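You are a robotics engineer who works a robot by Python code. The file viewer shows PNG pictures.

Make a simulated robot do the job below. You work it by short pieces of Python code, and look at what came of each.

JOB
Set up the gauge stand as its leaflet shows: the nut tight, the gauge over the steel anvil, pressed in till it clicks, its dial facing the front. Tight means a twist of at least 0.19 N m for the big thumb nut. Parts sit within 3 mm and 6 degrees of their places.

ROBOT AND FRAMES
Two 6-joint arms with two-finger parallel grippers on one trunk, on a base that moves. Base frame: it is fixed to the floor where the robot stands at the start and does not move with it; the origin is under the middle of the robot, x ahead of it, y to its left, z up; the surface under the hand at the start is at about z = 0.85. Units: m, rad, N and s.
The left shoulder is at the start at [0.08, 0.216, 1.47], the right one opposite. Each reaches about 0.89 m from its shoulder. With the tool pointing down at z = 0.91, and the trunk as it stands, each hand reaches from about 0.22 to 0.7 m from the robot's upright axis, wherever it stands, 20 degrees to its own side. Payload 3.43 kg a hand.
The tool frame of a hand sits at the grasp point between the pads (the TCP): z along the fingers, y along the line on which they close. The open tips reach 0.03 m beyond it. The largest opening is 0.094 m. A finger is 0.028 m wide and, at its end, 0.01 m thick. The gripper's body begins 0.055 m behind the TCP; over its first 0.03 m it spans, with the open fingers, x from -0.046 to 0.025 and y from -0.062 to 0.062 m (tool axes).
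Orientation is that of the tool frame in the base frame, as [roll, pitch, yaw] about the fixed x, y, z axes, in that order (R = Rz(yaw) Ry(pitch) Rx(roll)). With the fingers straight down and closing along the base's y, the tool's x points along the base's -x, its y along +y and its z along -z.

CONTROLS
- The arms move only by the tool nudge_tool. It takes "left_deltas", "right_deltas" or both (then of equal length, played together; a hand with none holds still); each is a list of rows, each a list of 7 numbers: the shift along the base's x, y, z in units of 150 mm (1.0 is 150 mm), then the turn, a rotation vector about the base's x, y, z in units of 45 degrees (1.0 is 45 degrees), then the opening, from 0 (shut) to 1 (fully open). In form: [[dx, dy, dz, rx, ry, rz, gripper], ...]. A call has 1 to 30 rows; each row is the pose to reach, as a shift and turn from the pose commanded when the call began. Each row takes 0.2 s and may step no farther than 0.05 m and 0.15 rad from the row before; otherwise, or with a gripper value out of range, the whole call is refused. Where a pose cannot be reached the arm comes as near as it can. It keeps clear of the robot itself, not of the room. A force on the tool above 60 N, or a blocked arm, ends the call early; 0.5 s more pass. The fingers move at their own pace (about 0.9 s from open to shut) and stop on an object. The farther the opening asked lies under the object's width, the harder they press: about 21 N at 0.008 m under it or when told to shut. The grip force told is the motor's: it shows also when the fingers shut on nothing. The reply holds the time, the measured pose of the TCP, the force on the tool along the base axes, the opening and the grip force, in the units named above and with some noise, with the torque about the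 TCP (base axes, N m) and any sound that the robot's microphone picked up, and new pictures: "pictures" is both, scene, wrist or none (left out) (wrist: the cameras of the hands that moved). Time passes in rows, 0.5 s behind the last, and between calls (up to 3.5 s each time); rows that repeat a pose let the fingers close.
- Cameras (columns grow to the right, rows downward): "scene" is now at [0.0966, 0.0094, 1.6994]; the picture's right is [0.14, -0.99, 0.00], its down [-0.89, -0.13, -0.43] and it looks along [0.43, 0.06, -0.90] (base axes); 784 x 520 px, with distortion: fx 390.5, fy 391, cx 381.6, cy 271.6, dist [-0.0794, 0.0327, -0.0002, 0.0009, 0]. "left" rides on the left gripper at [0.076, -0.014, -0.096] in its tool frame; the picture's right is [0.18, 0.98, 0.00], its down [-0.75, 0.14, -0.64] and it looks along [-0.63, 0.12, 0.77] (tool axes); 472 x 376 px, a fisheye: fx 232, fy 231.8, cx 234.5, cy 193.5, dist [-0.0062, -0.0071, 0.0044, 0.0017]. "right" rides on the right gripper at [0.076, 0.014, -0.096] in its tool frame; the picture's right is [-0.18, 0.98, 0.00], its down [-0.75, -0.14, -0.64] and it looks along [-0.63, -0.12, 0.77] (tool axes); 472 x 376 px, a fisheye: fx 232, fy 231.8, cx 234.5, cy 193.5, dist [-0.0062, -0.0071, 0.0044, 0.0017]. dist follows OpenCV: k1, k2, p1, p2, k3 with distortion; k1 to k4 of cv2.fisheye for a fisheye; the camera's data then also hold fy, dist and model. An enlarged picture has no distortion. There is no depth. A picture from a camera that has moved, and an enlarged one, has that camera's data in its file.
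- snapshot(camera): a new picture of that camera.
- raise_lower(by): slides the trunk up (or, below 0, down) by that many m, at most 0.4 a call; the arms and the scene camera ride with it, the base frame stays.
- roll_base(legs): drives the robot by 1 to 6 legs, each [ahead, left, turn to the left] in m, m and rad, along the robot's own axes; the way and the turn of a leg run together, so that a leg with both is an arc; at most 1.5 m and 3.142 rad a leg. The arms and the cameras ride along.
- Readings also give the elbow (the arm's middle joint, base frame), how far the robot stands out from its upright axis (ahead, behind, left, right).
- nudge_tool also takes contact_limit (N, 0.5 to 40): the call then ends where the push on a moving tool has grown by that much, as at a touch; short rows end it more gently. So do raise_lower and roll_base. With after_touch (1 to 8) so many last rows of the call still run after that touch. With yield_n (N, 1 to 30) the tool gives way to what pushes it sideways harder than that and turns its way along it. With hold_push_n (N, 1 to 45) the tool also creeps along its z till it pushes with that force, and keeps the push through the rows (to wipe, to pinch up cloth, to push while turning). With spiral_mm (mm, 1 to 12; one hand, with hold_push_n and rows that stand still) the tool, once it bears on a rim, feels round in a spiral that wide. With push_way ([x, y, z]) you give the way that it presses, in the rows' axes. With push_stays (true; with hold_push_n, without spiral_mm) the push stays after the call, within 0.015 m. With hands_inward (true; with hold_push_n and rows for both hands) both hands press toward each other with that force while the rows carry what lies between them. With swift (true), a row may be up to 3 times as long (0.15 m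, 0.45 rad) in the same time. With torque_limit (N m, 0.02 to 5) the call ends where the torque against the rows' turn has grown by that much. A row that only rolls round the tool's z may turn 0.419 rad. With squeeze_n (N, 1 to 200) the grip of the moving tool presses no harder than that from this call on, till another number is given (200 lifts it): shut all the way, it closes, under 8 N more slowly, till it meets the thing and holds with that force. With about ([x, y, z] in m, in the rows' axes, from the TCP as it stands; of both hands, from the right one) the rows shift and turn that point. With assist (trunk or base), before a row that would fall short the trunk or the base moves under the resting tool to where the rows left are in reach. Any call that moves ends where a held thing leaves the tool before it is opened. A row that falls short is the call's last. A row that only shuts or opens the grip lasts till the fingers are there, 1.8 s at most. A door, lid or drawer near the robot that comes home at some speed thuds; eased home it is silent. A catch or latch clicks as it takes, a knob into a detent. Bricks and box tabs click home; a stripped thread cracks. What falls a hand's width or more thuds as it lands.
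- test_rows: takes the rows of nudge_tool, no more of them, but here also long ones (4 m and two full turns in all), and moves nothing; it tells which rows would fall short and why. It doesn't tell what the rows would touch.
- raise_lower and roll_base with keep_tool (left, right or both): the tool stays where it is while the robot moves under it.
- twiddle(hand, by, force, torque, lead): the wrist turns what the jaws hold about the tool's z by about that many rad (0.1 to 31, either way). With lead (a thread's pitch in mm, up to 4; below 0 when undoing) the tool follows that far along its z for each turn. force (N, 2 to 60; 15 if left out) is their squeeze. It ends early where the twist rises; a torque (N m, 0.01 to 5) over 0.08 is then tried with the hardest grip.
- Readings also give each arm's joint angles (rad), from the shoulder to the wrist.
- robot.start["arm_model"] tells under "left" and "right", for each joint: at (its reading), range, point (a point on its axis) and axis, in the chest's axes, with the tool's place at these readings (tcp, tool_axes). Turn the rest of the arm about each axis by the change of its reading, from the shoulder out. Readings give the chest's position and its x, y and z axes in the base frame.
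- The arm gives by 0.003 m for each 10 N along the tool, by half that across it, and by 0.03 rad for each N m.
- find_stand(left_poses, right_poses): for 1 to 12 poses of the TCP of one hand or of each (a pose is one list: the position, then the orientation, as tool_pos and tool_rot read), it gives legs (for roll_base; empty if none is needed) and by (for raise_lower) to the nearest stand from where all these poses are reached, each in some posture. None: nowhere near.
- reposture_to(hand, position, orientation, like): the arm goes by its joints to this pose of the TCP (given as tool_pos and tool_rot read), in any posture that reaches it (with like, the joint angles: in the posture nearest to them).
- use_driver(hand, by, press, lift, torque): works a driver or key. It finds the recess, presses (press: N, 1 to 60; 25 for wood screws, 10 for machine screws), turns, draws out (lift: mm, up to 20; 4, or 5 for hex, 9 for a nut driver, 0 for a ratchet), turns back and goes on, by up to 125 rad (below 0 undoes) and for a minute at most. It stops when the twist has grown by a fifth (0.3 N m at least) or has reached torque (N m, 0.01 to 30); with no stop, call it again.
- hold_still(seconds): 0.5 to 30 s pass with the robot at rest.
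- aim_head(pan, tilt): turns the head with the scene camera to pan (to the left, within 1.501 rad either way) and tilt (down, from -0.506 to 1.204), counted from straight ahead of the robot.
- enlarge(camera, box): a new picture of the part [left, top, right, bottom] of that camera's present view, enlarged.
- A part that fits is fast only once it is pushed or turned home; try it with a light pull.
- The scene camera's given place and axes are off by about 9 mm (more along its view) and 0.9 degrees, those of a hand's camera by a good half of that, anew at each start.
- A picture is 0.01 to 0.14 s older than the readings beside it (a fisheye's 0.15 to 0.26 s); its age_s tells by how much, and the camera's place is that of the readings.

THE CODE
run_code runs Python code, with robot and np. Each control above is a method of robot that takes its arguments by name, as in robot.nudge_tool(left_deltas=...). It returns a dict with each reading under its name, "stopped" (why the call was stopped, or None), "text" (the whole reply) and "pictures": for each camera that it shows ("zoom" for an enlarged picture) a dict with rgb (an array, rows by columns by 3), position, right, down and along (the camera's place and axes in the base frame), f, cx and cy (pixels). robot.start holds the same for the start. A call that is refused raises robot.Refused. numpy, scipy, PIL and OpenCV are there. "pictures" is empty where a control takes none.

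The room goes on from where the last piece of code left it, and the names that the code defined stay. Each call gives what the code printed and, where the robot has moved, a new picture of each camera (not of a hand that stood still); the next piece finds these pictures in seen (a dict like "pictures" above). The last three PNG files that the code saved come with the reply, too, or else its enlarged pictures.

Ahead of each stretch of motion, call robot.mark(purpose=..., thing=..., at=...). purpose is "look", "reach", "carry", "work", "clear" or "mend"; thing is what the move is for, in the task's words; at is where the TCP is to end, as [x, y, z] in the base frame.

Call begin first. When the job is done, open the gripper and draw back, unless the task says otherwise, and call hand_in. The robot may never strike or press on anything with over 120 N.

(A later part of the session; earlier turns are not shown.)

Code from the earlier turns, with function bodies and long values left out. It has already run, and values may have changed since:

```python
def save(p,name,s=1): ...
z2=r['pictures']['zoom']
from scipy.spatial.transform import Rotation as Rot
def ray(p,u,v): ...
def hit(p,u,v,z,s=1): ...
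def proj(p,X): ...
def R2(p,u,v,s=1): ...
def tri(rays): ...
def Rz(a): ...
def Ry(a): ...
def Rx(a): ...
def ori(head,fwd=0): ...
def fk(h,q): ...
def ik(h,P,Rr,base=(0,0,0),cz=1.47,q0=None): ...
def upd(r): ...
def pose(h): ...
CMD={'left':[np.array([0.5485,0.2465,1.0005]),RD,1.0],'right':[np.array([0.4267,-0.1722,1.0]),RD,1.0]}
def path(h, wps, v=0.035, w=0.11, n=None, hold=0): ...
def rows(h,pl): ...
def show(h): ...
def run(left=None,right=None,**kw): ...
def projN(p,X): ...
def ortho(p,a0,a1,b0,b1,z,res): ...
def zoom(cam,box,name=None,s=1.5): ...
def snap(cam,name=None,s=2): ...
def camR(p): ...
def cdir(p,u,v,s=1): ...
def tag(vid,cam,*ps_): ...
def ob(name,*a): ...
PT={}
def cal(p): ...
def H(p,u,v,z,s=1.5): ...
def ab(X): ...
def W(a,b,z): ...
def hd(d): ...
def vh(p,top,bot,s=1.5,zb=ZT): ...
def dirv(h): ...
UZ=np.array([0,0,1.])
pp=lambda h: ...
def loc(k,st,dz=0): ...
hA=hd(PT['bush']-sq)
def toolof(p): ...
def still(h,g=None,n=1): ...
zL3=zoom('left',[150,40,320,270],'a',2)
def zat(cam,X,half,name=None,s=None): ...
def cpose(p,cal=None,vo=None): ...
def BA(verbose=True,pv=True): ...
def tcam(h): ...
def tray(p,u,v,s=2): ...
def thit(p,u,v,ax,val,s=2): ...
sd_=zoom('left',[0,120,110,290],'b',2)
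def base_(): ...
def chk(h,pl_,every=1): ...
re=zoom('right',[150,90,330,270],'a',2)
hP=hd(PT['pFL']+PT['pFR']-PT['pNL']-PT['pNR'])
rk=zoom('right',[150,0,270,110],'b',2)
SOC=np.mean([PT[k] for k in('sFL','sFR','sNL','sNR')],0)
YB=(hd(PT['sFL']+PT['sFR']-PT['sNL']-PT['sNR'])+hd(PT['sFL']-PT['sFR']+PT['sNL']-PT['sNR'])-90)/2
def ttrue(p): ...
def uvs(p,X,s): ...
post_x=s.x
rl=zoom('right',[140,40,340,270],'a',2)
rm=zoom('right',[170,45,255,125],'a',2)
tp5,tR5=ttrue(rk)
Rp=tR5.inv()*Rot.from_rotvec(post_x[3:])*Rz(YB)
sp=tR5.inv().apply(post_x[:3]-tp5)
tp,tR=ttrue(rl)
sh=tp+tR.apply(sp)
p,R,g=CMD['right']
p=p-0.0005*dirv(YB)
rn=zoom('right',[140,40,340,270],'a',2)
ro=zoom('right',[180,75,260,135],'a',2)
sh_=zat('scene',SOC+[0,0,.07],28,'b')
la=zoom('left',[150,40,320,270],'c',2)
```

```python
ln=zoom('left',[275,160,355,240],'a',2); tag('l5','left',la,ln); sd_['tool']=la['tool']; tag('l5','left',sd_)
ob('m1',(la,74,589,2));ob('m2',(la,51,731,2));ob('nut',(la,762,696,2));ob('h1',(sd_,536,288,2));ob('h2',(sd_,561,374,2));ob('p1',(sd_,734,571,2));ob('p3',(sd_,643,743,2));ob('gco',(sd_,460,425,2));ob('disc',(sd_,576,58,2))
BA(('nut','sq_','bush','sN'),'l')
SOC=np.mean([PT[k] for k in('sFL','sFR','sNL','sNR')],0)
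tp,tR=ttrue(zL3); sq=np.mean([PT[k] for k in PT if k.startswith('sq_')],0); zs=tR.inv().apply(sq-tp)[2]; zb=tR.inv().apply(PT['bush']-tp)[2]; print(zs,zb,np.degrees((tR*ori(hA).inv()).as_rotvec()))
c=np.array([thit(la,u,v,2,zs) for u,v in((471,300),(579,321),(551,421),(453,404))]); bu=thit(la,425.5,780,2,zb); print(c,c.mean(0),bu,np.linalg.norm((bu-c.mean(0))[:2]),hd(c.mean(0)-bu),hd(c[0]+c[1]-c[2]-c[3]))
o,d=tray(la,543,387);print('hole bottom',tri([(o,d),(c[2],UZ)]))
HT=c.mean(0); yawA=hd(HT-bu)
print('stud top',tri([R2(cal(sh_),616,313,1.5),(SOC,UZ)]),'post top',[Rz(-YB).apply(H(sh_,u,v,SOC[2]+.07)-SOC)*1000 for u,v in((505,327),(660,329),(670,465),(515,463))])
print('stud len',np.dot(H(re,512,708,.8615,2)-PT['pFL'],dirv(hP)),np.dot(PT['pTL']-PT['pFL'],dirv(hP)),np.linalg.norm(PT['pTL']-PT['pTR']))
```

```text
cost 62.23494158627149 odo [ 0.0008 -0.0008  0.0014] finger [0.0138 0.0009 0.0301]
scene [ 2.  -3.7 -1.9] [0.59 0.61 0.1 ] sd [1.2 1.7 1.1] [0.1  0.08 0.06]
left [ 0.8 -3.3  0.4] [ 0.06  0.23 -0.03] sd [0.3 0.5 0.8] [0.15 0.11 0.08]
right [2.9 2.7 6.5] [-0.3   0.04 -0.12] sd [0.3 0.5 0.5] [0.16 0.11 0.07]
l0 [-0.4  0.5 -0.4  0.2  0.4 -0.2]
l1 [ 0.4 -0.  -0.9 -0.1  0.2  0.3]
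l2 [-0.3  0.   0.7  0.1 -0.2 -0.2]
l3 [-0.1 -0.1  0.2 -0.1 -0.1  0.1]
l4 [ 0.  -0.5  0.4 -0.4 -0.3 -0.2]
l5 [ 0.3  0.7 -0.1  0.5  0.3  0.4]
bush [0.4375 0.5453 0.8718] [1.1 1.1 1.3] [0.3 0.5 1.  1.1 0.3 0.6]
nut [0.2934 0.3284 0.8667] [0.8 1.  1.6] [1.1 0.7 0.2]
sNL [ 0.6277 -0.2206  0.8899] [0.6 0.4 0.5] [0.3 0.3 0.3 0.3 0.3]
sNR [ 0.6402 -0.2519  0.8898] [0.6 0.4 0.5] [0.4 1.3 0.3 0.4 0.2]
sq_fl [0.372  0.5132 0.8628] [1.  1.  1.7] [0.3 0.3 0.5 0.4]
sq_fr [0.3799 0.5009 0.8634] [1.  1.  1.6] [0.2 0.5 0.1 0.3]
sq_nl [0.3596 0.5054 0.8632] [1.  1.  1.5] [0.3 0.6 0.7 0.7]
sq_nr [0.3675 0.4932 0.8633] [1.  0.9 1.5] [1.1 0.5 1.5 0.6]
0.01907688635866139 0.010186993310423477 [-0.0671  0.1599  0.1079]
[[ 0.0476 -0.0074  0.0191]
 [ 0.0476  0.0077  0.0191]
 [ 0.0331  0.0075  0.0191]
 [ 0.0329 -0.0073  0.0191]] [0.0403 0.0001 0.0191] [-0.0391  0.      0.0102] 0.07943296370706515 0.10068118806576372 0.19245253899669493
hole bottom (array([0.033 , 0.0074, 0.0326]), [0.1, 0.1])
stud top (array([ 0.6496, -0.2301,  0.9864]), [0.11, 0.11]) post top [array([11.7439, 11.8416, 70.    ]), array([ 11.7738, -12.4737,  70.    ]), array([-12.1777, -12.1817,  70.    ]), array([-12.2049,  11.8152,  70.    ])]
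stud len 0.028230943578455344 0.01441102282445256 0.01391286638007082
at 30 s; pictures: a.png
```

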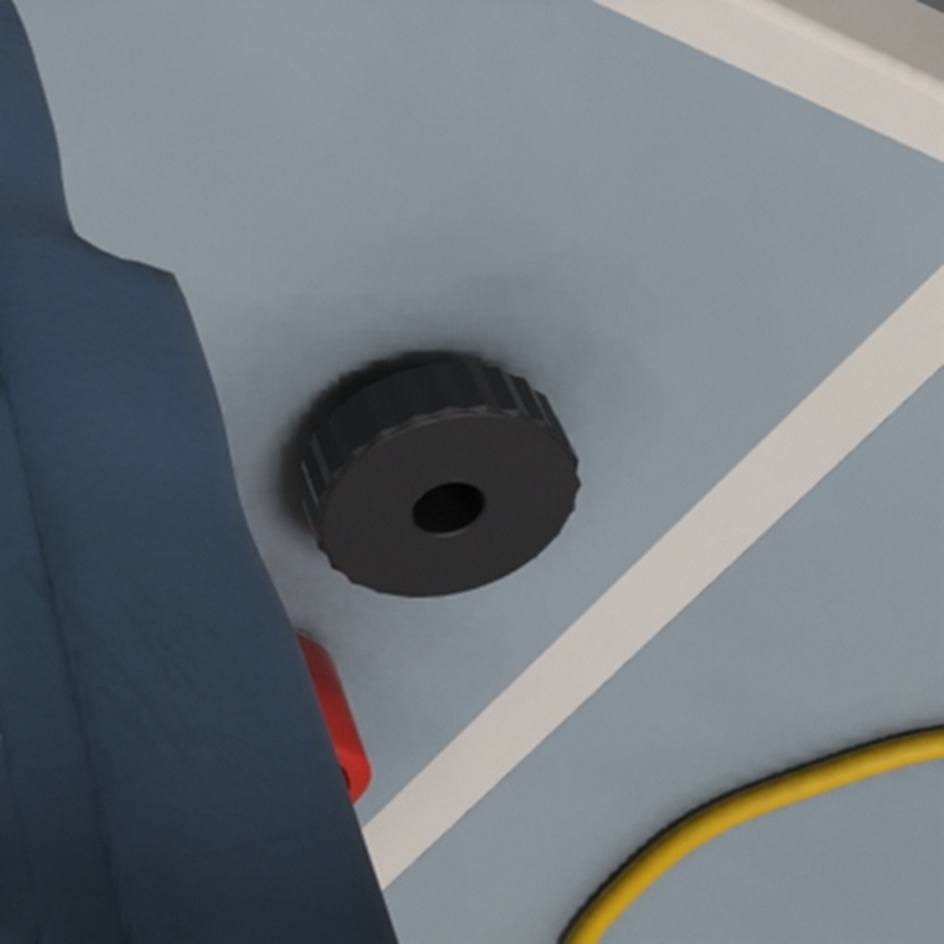

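```python
RW=W(.385,-.50,.995)
robot.mark(purpose='clear',thing='the post',at=[float(x) for x in RW])
r=run(right=still('right',0.55))
RA=ori(YB-90+0.1); PA=SOC+[0,0,.070]-RA.apply([HT[0],HT[1],.035]); print(PA,ab(PA))
p,R,g=CMD['right']
pr_=path('right',[(p-.05*dirv(YB)+[0,0,.02],R,0.6),(RW,ori(YB+4,58),0.8)],v=0.025)
chk('right',pr_,2)
pl_=path('left',[(W(.44,-.24,1.015),ori(-18),0),(W(.505,-.42,1.036),ori(-55),0),(PA+[0,0,.040],RA,0)],v=0.035,w=0.11,hold=1)
chk('left',pl_,2); print(len(pl_))
```

```text
right t 32.4 pos [ 0.6282 -0.2391  0.9299] dcmd mm [ 0.8 -0.8  1.9] drot deg [ 0.11 -0.14 -0.06] F [0.2, -0.5, -0.5] T [0.0, 0.01, 0.0] open 0.0516 0.1 q [-0.234, -0.382, 0.0, 1.738, -0.871, -0.358, 0.967]
stopped: None | {'left_mean force': [-0.06, -0.14, -1.14], 'right_mean force': [0.16, 0.13, -0.3], "right joints allow a turn about the tool's z of": [2.094, -4.014]}
[ 0.6644 -0.2674  0.9949] [ 0.5141 -0.4987  0.9949]
1 [ 0.4849 -0.4566  0.9298] [-0.25 -0.39  1.74 -0.9  -0.37  1.01] 0.0000
3 [ 0.4467 -0.456   0.9447] [-0.33 -0.5   1.86 -0.98 -0.44  1.11] 0.0000
5 [ 0.4134 -0.4702  0.967 ] [-0.3  -0.62  2.   -0.81 -0.43  0.92] 0.0000
7 [ 0.388  -0.4954  0.9912] [-0.05 -0.71  2.16 -0.11 -0.43  0.13] 0.0000
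8 [ 0.385 -0.5    0.995] [ 0.01 -0.72  2.19  0.02 -0.45 -0.02] 0.0000
every row is in reach
1 [0.3358 0.0424 0.9855] [ 0.42 -0.18  2.13  0.   -1.95 -0.25] 0.0000
3 [0.3509 0.0018 0.9895] [ 0.26 -0.18  2.14  0.   -1.96 -0.23] 0.0000
5 [ 0.3743 -0.0611  0.9959] [ 0.03 -0.15  2.13  0.   -1.98 -0.2 ] 0.0000
7 [ 0.3972 -0.1231  1.0024] [-0.18 -0.08  2.08  0.   -2.01 -0.19] 0.0000
9 [ 0.4196 -0.1843  1.0089] [-0.35  0.02  2.    0.   -2.01 -0.23] 0.0027
11 [ 0.4417 -0.2445  1.0155] [-0.48  0.13  1.88  0.   -2.01 -0.29] 0.0021
13 [ 0.4649 -0.3024  1.0239] [-0.58  0.27  1.73  0.   -2.   -0.4 ] 0.0000
15 [ 0.4874 -0.3594  1.0322] [-0.66  0.41  1.55  0.   -1.95 -0.54] 0.0000
17 [ 0.5047 -0.4188  1.036 ] [-0.73  0.55  1.33  0.   -1.88 -0.67] 0.0000
19 [ 0.5127 -0.4771  1.0356] [-0.8   0.69  1.07  0.   -1.76 -0.77] 0.0000
21 [ 0.5141 -0.4987  1.0349] [-0.83  0.75  0.96  0.   -1.71 -0.81] 0.0000
22 [ 0.5141 -0.4987  1.0349] [-0.83  0.75  0.96  0.   -1.71 -0.81] 0.0000
every row is in reach
22
at 32 s; pictures: scene, right
```

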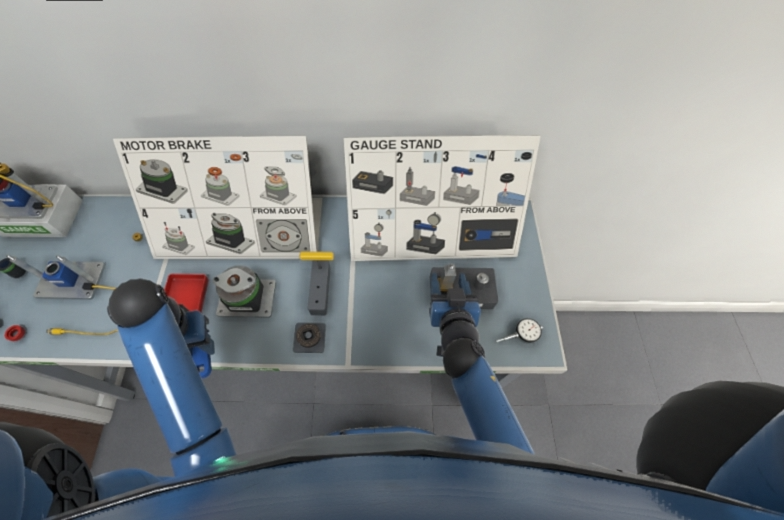

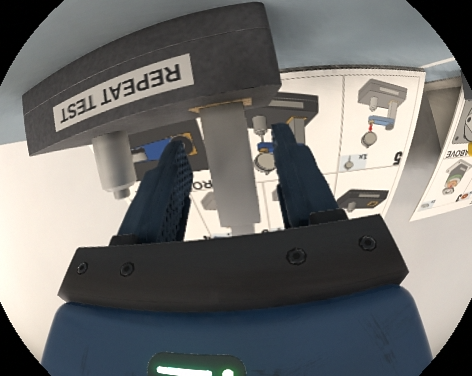

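```python
pl_=path('left',[(W(.445,-.24,1.011),ori(-18),0),(W(.507,-.42,1.036),ori(-55),0),(PA+[0,0,.039],RA,0)],v=0.035,w=0.11,hold=1)
pr_=pr_+[pr_[-1]]*(len(pl_)-len(pr_))
t=robot.test_rows(left_deltas=rows('left',pl_),right_deltas=rows('right',pr_))['text'];print(t)
if 'would fall short' not in t:
    robot.mark(purpose='carry',thing='the blue arm, onto the post',at=[float(x) for x in PA])
    r=run(left=pl_,right=pr_)
    lb=zoom('left',[185,40,305,160],'a',2); tag('l6','left',lb)
    rp=zat('right',SOC+[0,0,.085]+.03*dirv(YB-90),70,'b'); tag('r8','right',rp)
    si=zat('scene',SOC+[0,0,.09]+.03*dirv(YB-90),35,'c'); tag('s3','scene',si)
```

```text
every row is in reach
left t 37.1 pos [ 0.667  -0.2669  1.0346] dcmd mm [2.6 0.5 0.7] drot deg [ 0.14 -0.04 -0.21] F [0.2, -0.4, -1.6] T [-0.04, -0.02, 0.0] open 0.0283 20.9 q [-0.826, 0.759, 0.0, 0.948, -0.002, -1.707, -0.815]
right t 37.1 pos [ 0.5457 -0.3183  0.9932] dcmd mm [ 0.3 -0.8 -1.8] drot deg [-0.21  0.04  0.11] F [-0.7, 0.2, 0.4] T [-0.01, 0.02, -0.01] open 0.0735 0.0 q [0.019, -0.719, 0.0, 2.182, 0.045, -0.452, -0.056]
stopped: None | {"left joints allow a turn about the tool's z of": [2.094, -3.665], "right joints allow a turn about the tool's z of": [2.967, -2.967]}
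at 37 s; pictures: scene, right, left, a.png, b.png, c.png
```

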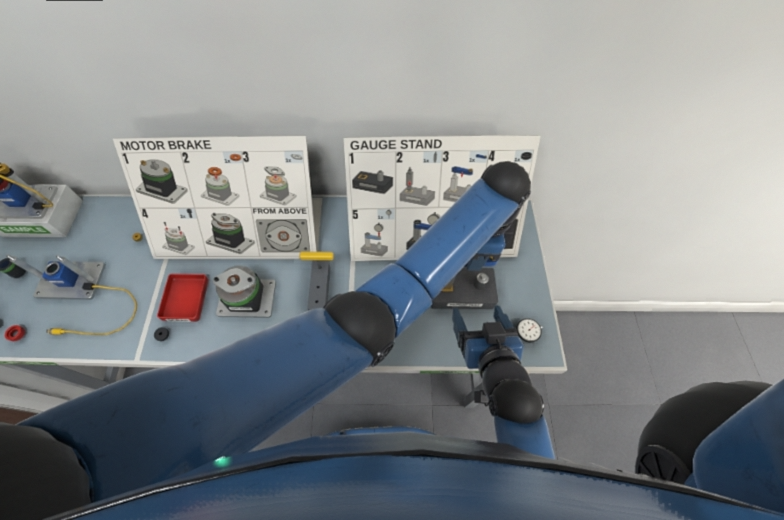

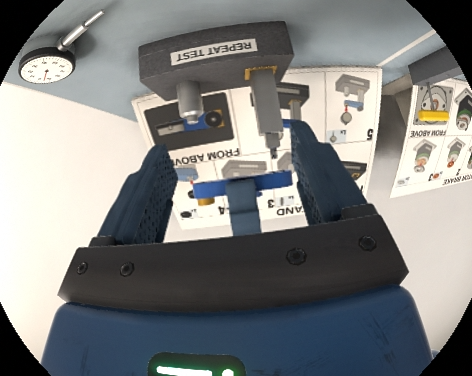

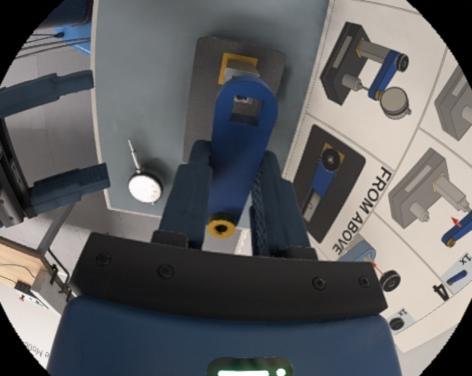

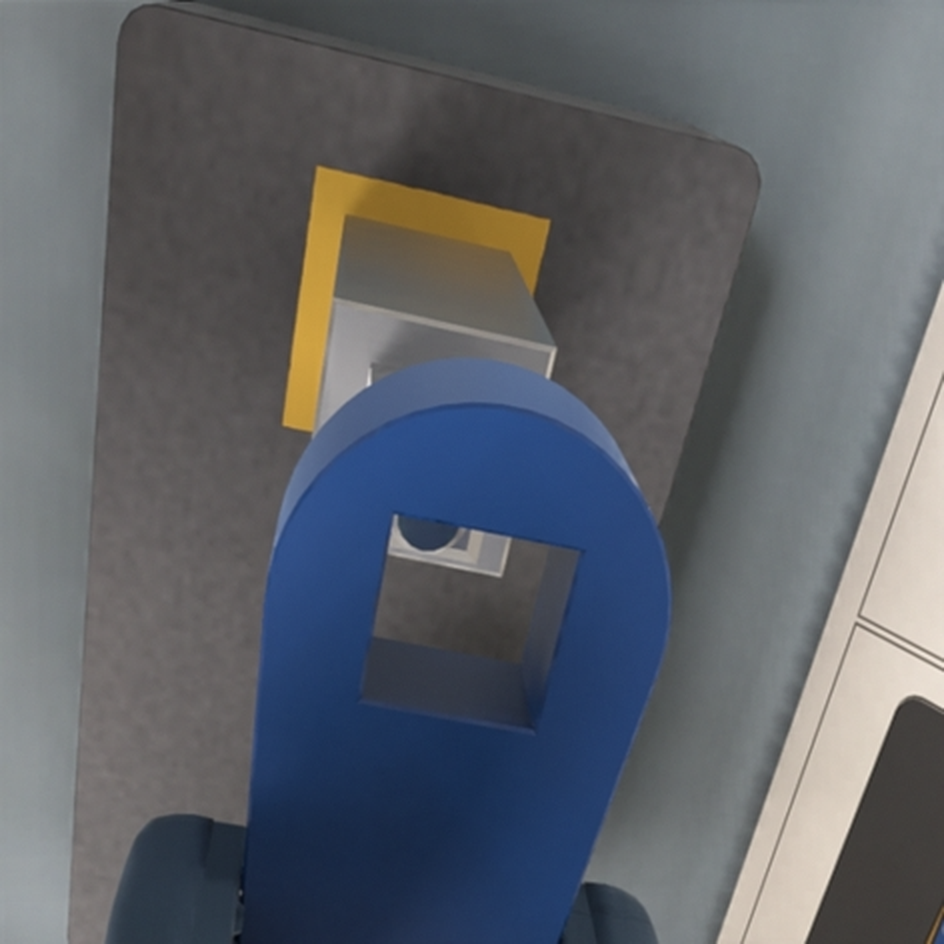

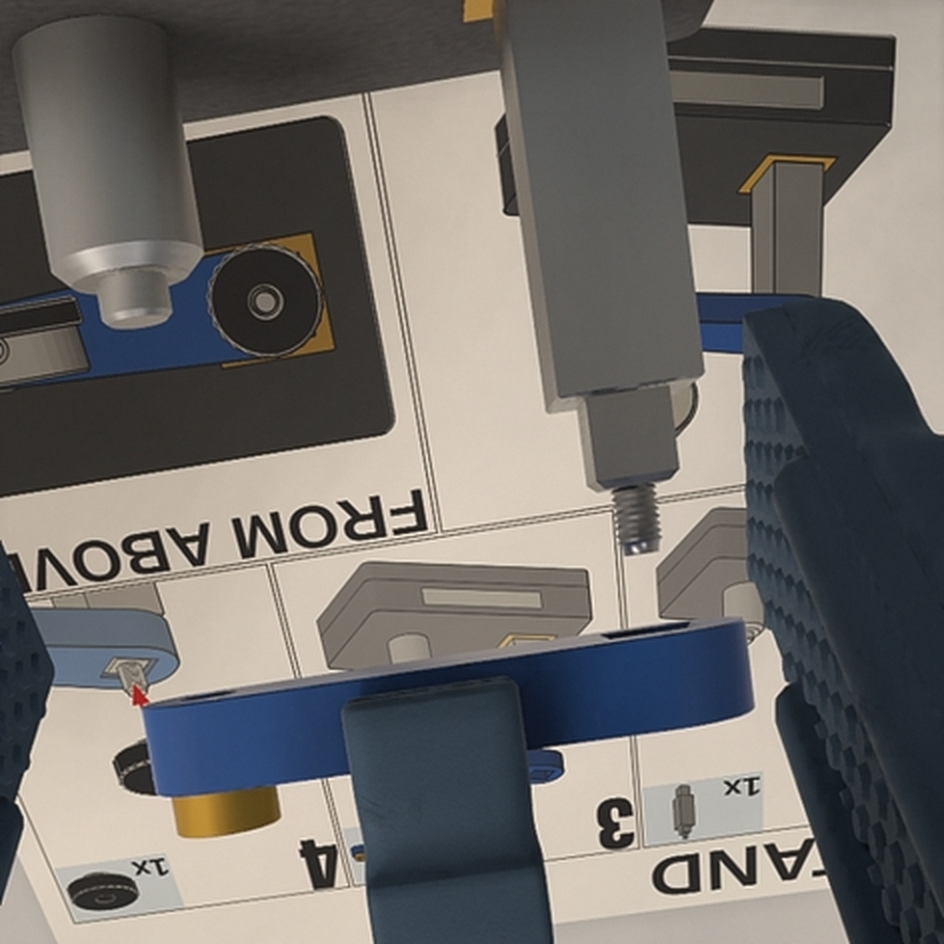

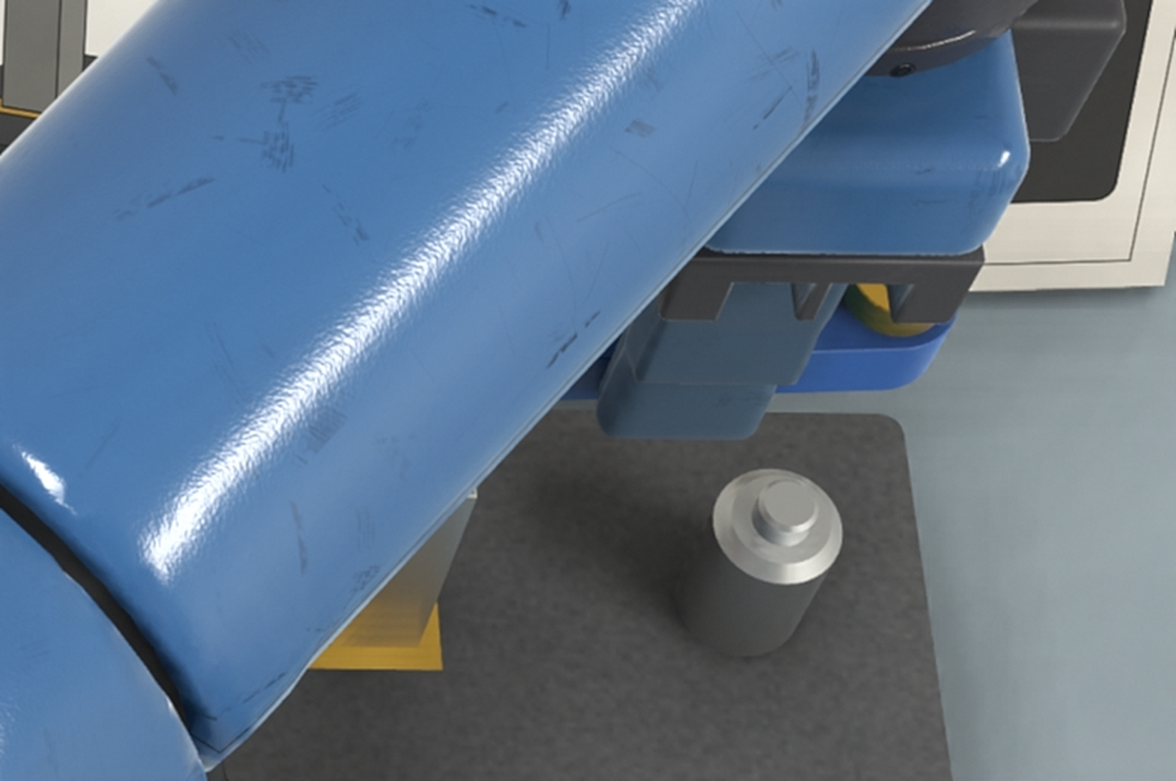

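```python
ob('sNL',(lb,316,165,2));ob('sFL',(lb,551,219,2));ob('sNR',(lb,282,427,2),(si,443,670,1.5))
ob('tNL',(lb,332,297,2),(sh_,515,463,1.5),(rp,704,376,2));ob('tFL',(lb,557,347,2),(sh_,505,327,1.5));ob('tFR',(lb,503,576,2),(sh_,660,329,1.5),(rp,546,412,2));ob('tNR',(sh_,670,465,1.5),(rp,556,399,2))
ob('anv',(si,787,502,1.5),(rp,138,322,2),(z2,449,100,1));ob('stud',(sh_,616,313,1.5),(rp,642,553,2),(lb,428,522,2))
BA(('tN','tF','anv','stud','sN'),('l6','r8'))
PTOP=np.mean([PT[k] for k in('tFL','tFR','tNL','tNR')],0);SOC=np.mean([PT[k] for k in('sFL','sFR','sNL','sNR')],0);print(PTOP,SOC)
tp,tR=ttrue(lb)
for zs_ in (.018,.019):
    c=np.array([thit(lb,u,v,2,zs_) for u,v in((391,512),(586,551),(536,733),(360,701))]); print(c.mean(0),np.linalg.norm(c-np.roll(c,1,0),axis=1),Rz(-YB).apply(tp+tR.apply(c.mean(0))-PTOP)*1000)
print('yaw post',hd(PT['tFL']+PT['tFR']-PT['tNL']-PT['tNR']),hd(PT['tFL']-PT['tFR']+PT['tNL']-PT['tNR'])-90,'arm',hd(tR.apply(bu-HT))+90,'anvil',hd(PT['anv']-PTOP)+90)
o,d=R2(cal(rp),650,629,2);print(Rz(-YB).apply(o+d*(np.dot(PTOP-o,dirv(YB))+.002)/np.dot(d,dirv(YB))-PTOP)*1000)
```

```text
cost 71.04664891692818 odo [ 0.0007 -0.0008  0.0016] finger [0.0138 0.0009 0.0302]
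scene [ 1.5 -4.  -1.9] [0.57 0.65 0.08] sd [1.1 1.5 1.1] [0.09 0.07 0.06]
left [ 0.8 -3.4  0.5] [ 0.08  0.25 -0.03] sd [0.3 0.4 0.7] [0.12 0.11 0.07]
right [2.9 2.6 6.6] [-0.31  0.02 -0.12] sd [0.3 0.5 0.5] [0.15 0.11 0.06]
l6 [-0.6  0.4 -0.3  0.3  0.3  0. ]
r8 [ 0.5  0.1  0.2  0.4 -0.  -0.2]
anv [ 0.6795 -0.3042  0.9347] [0.7 0.4 0.7] [1.5 1.1 1. ]
sNL [ 0.6278 -0.2208  0.8898] [0.5 0.3 0.5] [0.2 0.3 0.4 0.2 0.3 0.1]
sNR [ 0.6402 -0.2521  0.8897] [0.5 0.3 0.5] [0.3 1.4 0.3 0.3 0.2 0.6 0.3]
stud [ 0.6497 -0.2302  0.9868] [0.5 0.4 0.7] [0.6 1.3 1.1]
tFL [ 0.6565 -0.2145  0.9595] [0.6 0.4 1.1] [0.2 0.3]
tFR [ 0.6654 -0.2369  0.9594] [0.5 0.4 0.7] [0.6 1.6 0.8]
tNL [ 0.6341 -0.2233  0.9599] [0.5 0.4 0.7] [0.8 0.6 0.4]
tNR [ 0.6431 -0.2458  0.9598] [0.6 0.4 0.7] [0.3 0.3]
[ 0.6498 -0.2301  0.9596] [ 0.6497 -0.2302  0.8898]
[0.0403 0.0001 0.018 ] [0.0148 0.0152 0.0148 0.0148] [ 2.2323  0.5167 56.6805]
[0.04   0.0003 0.019 ] [0.0149 0.0153 0.0149 0.015 ] [ 2.3567  0.1811 55.6799]
yaw post 21.682771454658585 21.773140702612565 arm 21.502930417086375 anvil 21.823051878502625
[ 2.      0.2924 40.5428]
at 37 s; pictures: none, as the robot has not moved
```

```python
want=pose('left')[0]-.0023*dirv(YB)-.0003*dirv(YB+90)
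p,R,g=CMD['left']; p=p-0.0019*dirv(YB)-.0002*dirv(YB+90); R=Rz(0.15)*R
r=run(left=path('left',[(p-[0,0,.008],R,0),(p-[0,0,.021],R,0)],n=6),contact_limit=6)
print('off',Rz(-YB).apply(pose('left')[0]-want)*1000)
lc=zoom('left',[185,40,305,160],'a',2); tag('l7','left',lc)
rq=zat('right',SOC+[0,0,.085]+.01*dirv(YB-90),40,'b'); tag('r8','right',rq)
```

```text
left t 38.6 pos [ 0.6643 -0.2689  1.0132] dcmd mm [ 1.6 -0.6  0.3] drot deg [ 0.14 -0.04 -0.31] F [0.3, 0.4, -1.3] T [0.04, -0.01, 0.0] open 0.0283 20.6 q [-0.831, 0.757, 0.0, 0.883, -0.002, -1.642, -0.808]
stopped: None | {"left joints allow a turn about the tool's z of": [2.094, -3.665]}
off [ -0.9485  -0.5585 -21.4   ]
at 39 s; pictures: scene, left, a.png, b.png
```

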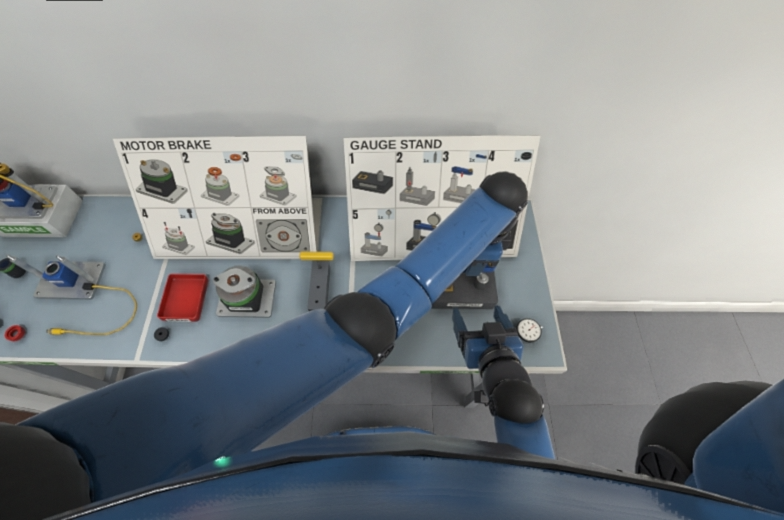

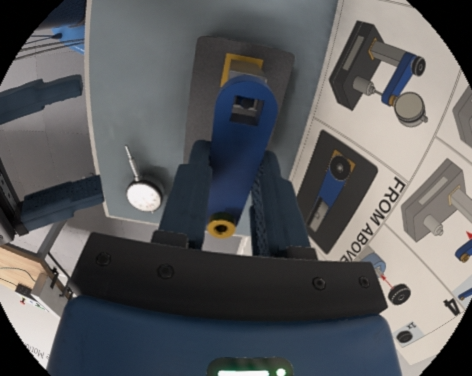

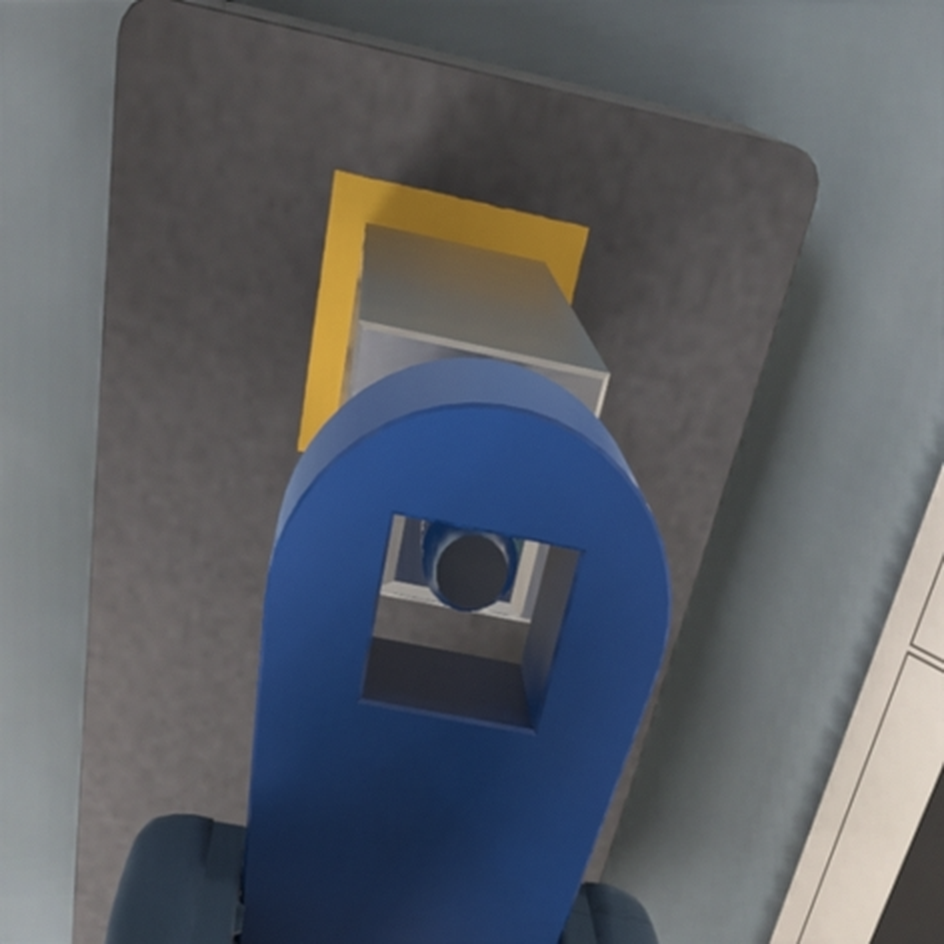

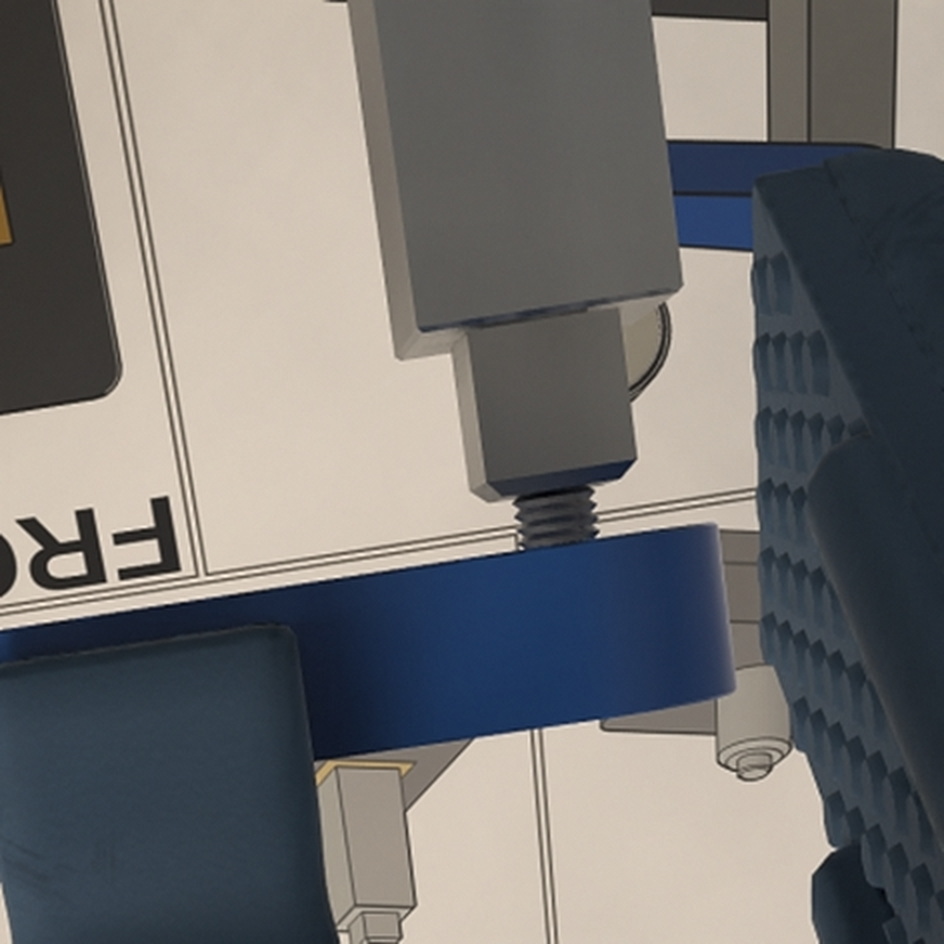

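```python
p,R,g=CMD['left']; p=p+0.0005*dirv(YB)+.0003*dirv(YB+90)
r=run(left=path('left',[(p-[0,0,.003],R,0),(p-[0,0,.0235],R,0)],n=9),contact_limit=12)
ld=zoom('left',[185,40,305,160],'a',2); tag('l8','left',ld)
rq2=zat('right',SOC+[0,0,.075]+.03*dirv(YB-90),65,'b'); tag('r8','right',rq2)
```

```text
left t 40.5 pos [ 0.6647 -0.269   0.9927] dcmd mm [ 1.6 -1.1  3.3] drot deg [0.49 0.16 0.21] F [-0.4, 0.4, 6.5] T [0.2, 0.12, 0.04] open 0.0283 20.6 q [-0.829, 0.775, 0.0, 0.787, -0.005, -1.566, -0.799]
stopped: None | {"left joints allow a turn about the tool's z of": [2.094, -3.665]}
at 41 s; pictures: scene, left, a.png, b.png
```

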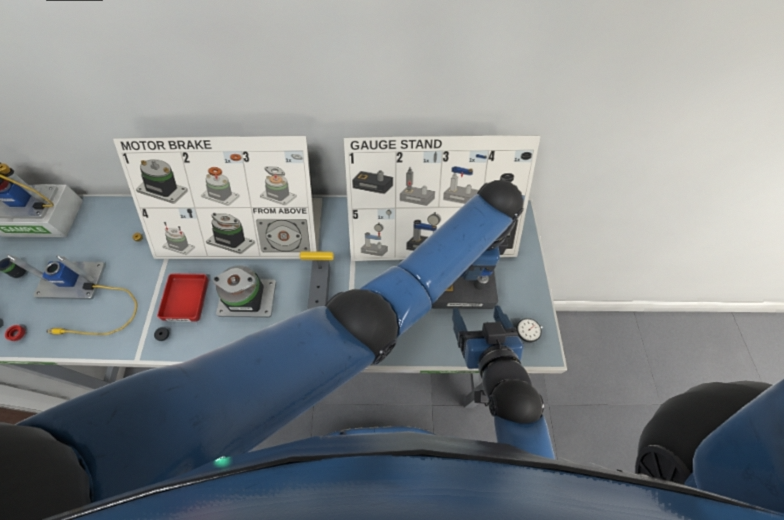

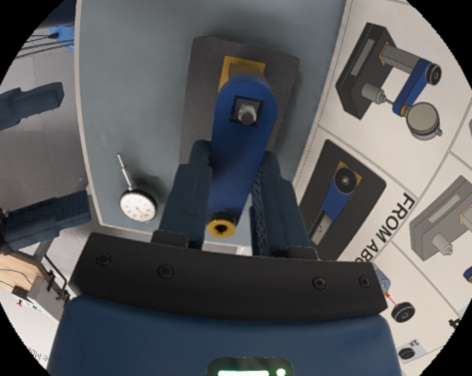

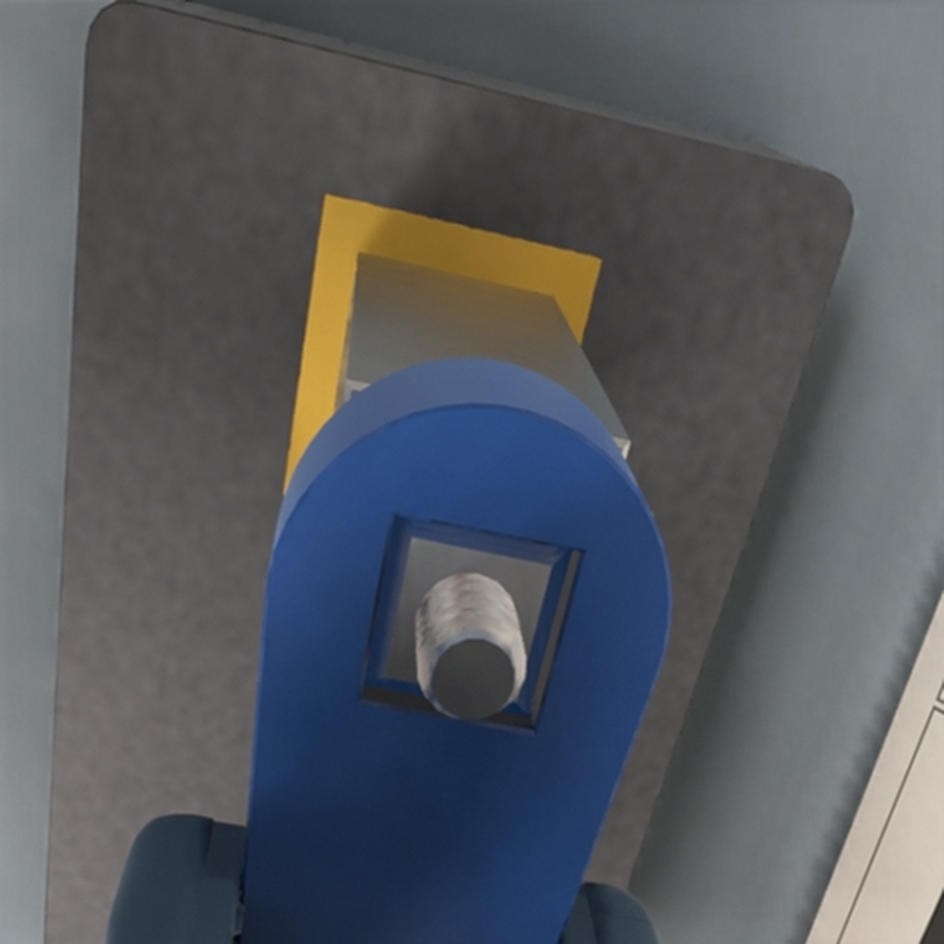

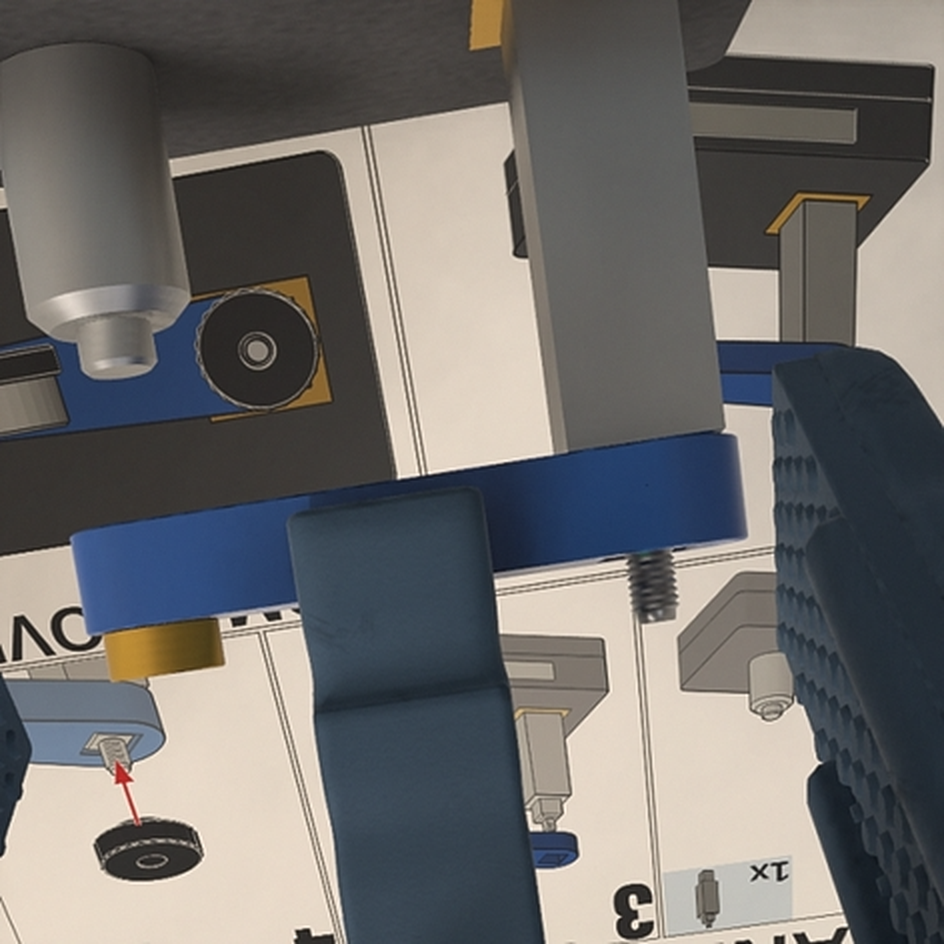

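```python
p,R,g=CMD['left']
robot.mark(purpose='clear',thing='the blue arm',at=[float(x) for x in p+[0,0,.042]])
r=run(left=[(p+[0,0,.002],R,0.55)])
p,R,g=CMD['left']
NUT=PT['nut'].copy()
pl_=path('left',[(p+[0,0,.040],R,0.57),(W(.495,-.42,1.034),ori(-54),.58),(W(.44,-.24,1.007),ori(-20),.58),(W(.385,.02,.995),ori(18),.58),([NUT[0],NUT[1],.93],ori(30),.58)],v=0.04,w=0.12,hold=1)
print(len(pl_))
if chk('left',pl_,3):
    robot.mark(purpose='reach',thing='the big thumb nut',at=[float(NUT[0]),float(NUT[1]),0.884])
    r=run(left=pl_)
    le=zat('left',NUT,45,'a'); tag('l9','left',le)
    rr=zat('right',SOC+[0,0,.075]+.04*dirv(YB-90),65,'b'); tag('r8','right',rr)
    sj=zat('scene',SOC+[0,0,.07]+.04*dirv(YB-90),30,'c'); tag('s3','scene',sj)
```

```text
left t 41.3 pos [ 0.665  -0.2688  0.9899] dcmd mm [ 1.9 -0.9 -1.5] drot deg [-0.07 -0.13  0.15] F [0.2, -0.3, -1.1] T [0.03, 0.03, 0.0] open 0.0515 0.0 q [-0.827, 0.766, 0.0, 0.798, 0.0, -1.562, -0.801]
stopped: None | {"left joints allow a turn about the tool's z of": [2.094, -3.665]}
25
1 [ 0.5127 -0.4985  0.9985] [-0.83  0.75  0.85  0.   -1.6  -0.8 ] 0.0000
4 [ 0.5057 -0.466   1.0335] [-0.8   0.64  1.15  0.   -1.8  -0.74] 0.0000
7 [ 0.4746 -0.3516  1.0265] [-0.66  0.36  1.6   0.   -1.96 -0.5 ] 0.0000
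10 [ 0.4424 -0.249   1.0078] [-0.49  0.13  1.86  0.   -1.99 -0.33] 0.0000
13 [ 0.4128 -0.1391  1.0023] [-0.22 -0.03  2.04  0.   -2.   -0.28] 0.0000
16 [ 0.3891 -0.0268  0.9983] [ 0.14 -0.1   2.09  0.   -1.99 -0.35] 0.0000
19 [0.3847 0.0806 0.9816] [ 0.45 -0.02  1.95  0.   -1.94 -0.49] 0.0000
22 [0.3924 0.1739 0.94  ] [ 0.65  0.13  1.65 -0.   -1.78 -0.58] 0.0000
25 [0.3956 0.1933 0.93  ] [ 0.68  0.17  1.57 -0.   -1.73 -0.6 ] 0.0000
every row is in reach
left t 46.5 pos [0.2949 0.3305 0.928 ] dcmd mm [ 1.6  2.1 -2. ] drot deg [ 0.03 -0.12 -0.06] F [-0.4, -1.0, -0.2] T [-0.02, 0.01, -0.01] open 0.0544 0.1 q [0.672, 0.171, 0.0, 1.56, 0.002, -1.73, -0.593]
stopped: None | {"left joints allow a turn about the tool's z of": [2.269, -3.491]}
at 47 s; pictures: scene, left, a.png, b.png, c.png
```

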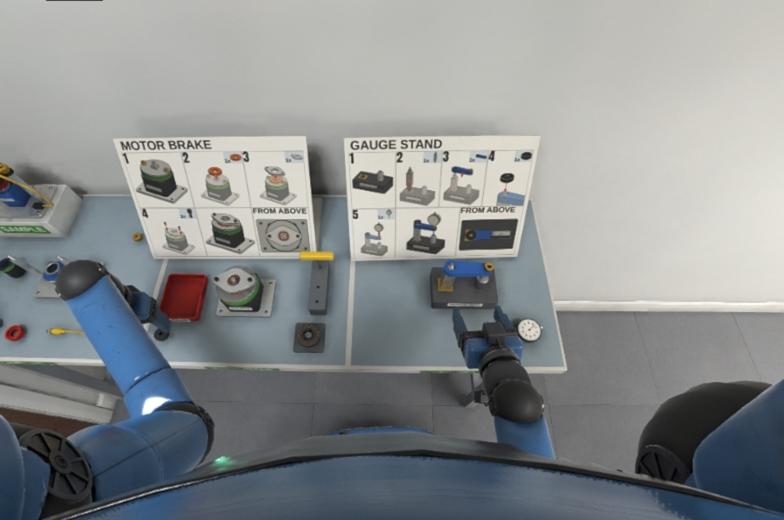

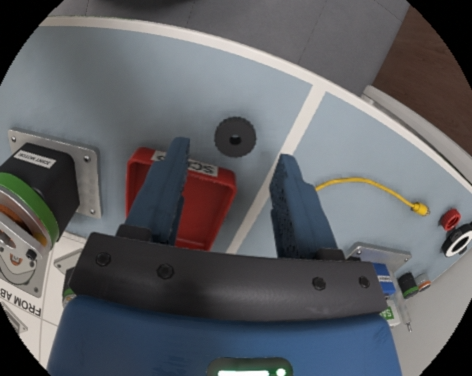

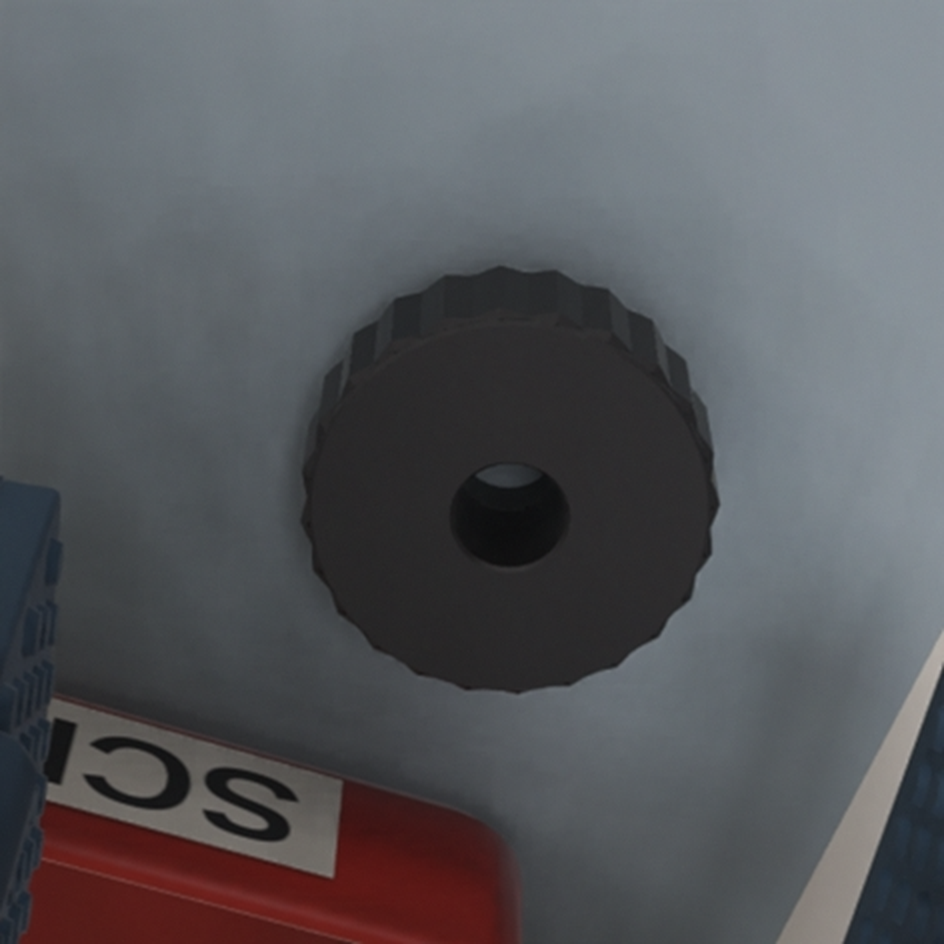

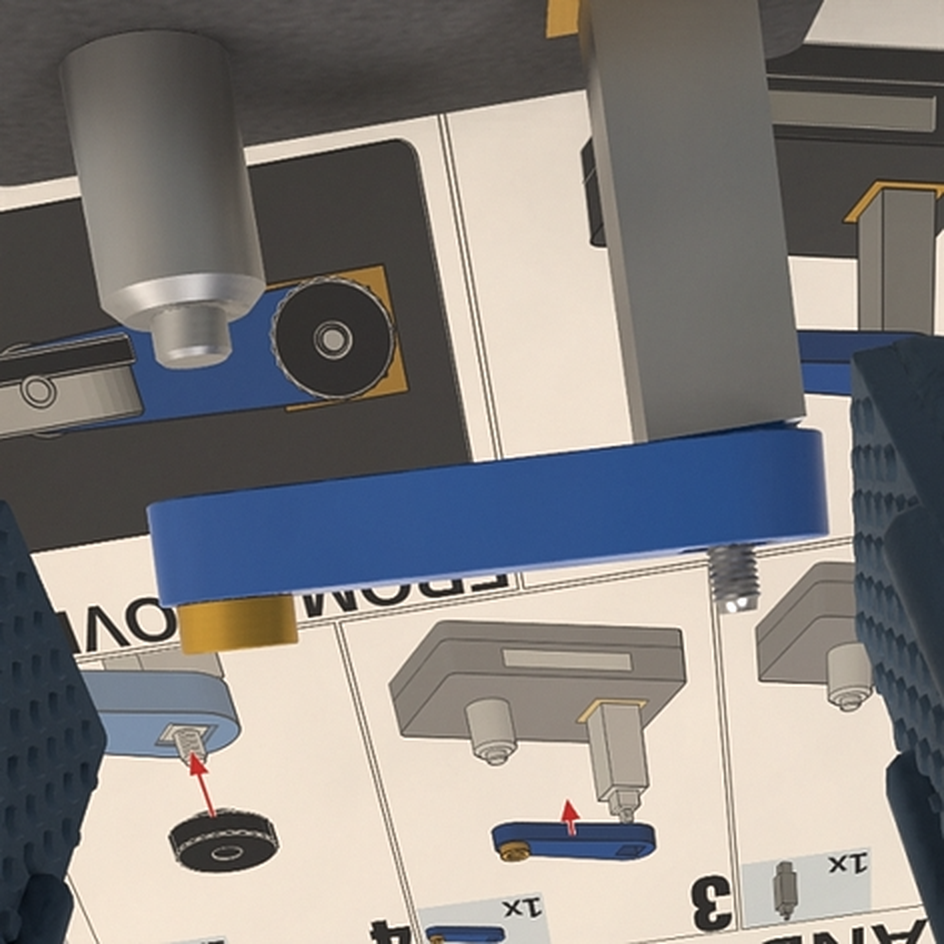

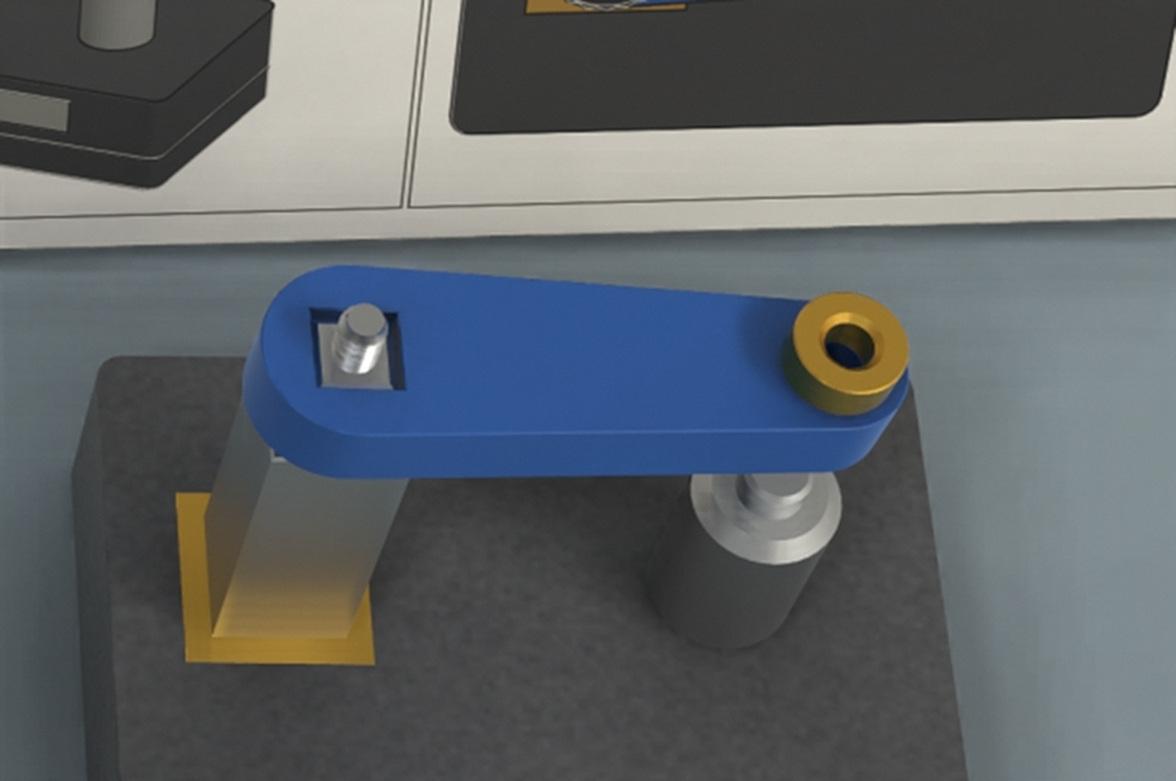

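```python
ob('nut',(le,510,514,2),(ln,448,509,2))
BA(('nut',),('l9',)); NUT=PT['nut'].copy()
print('dia',np.linalg.norm(H(le,301,520,NUT[2],2)-H(le,720,503,NUT[2],2)),'hole',np.linalg.norm(H(le,449,514,NUT[2],2)-H(le,571,514,NUT[2],2)))
T=H(le,500,312,NUT[2]-.0005,2);print('knurl bottom',tri([R2(cal(le),502,264,2),(T,UZ)]))
T=H(ln,445,408,NUT[2]-.0005,2);print('knurl bottom',tri([R2(cal(ln),428,362,2),(T,UZ)]))
tp,tR=ttrue(le);print(tR.inv().apply(NUT-tp), tp-pose('left')[0])
```

```text
cost 78.93773439459463 odo [ 0.0005 -0.0002  0.0008] finger [0.0138 0.0009 0.0303]
scene [ 1.5 -4.1 -2.1] [0.57 0.64 0.07] sd [1.1 1.5 1. ] [0.09 0.07 0.06]
left [ 0.7 -3.4  0.3] [ 0.08  0.26 -0.04] sd [0.3 0.4 0.7] [0.12 0.11 0.07]
right [3.  2.5 6.5] [-0.32  0.02 -0.12] sd [0.3 0.5 0.5] [0.15 0.1  0.06]
l9 [ 0.7 -1.9 -0.3 -0.4 -0.2 -0.2]
nut [0.2932 0.3291 0.8664] [0.7 0.9 1.3] [1.1 1.6 0.4 1.6 1. ]
dia 0.03183364310879749 hole 0.00926882392760534
knurl bottom (array([0.2818, 0.3186, 0.8567]), [0.08, 0.08])
knurl bottom (array([0.2852, 0.3148, 0.8574]), [0.18, 0.18])
[0.0019 0.0018 0.0613] [ 0.0008 -0.002  -0.0003]
at 47 s; pictures: none, as the robot has not moved
```

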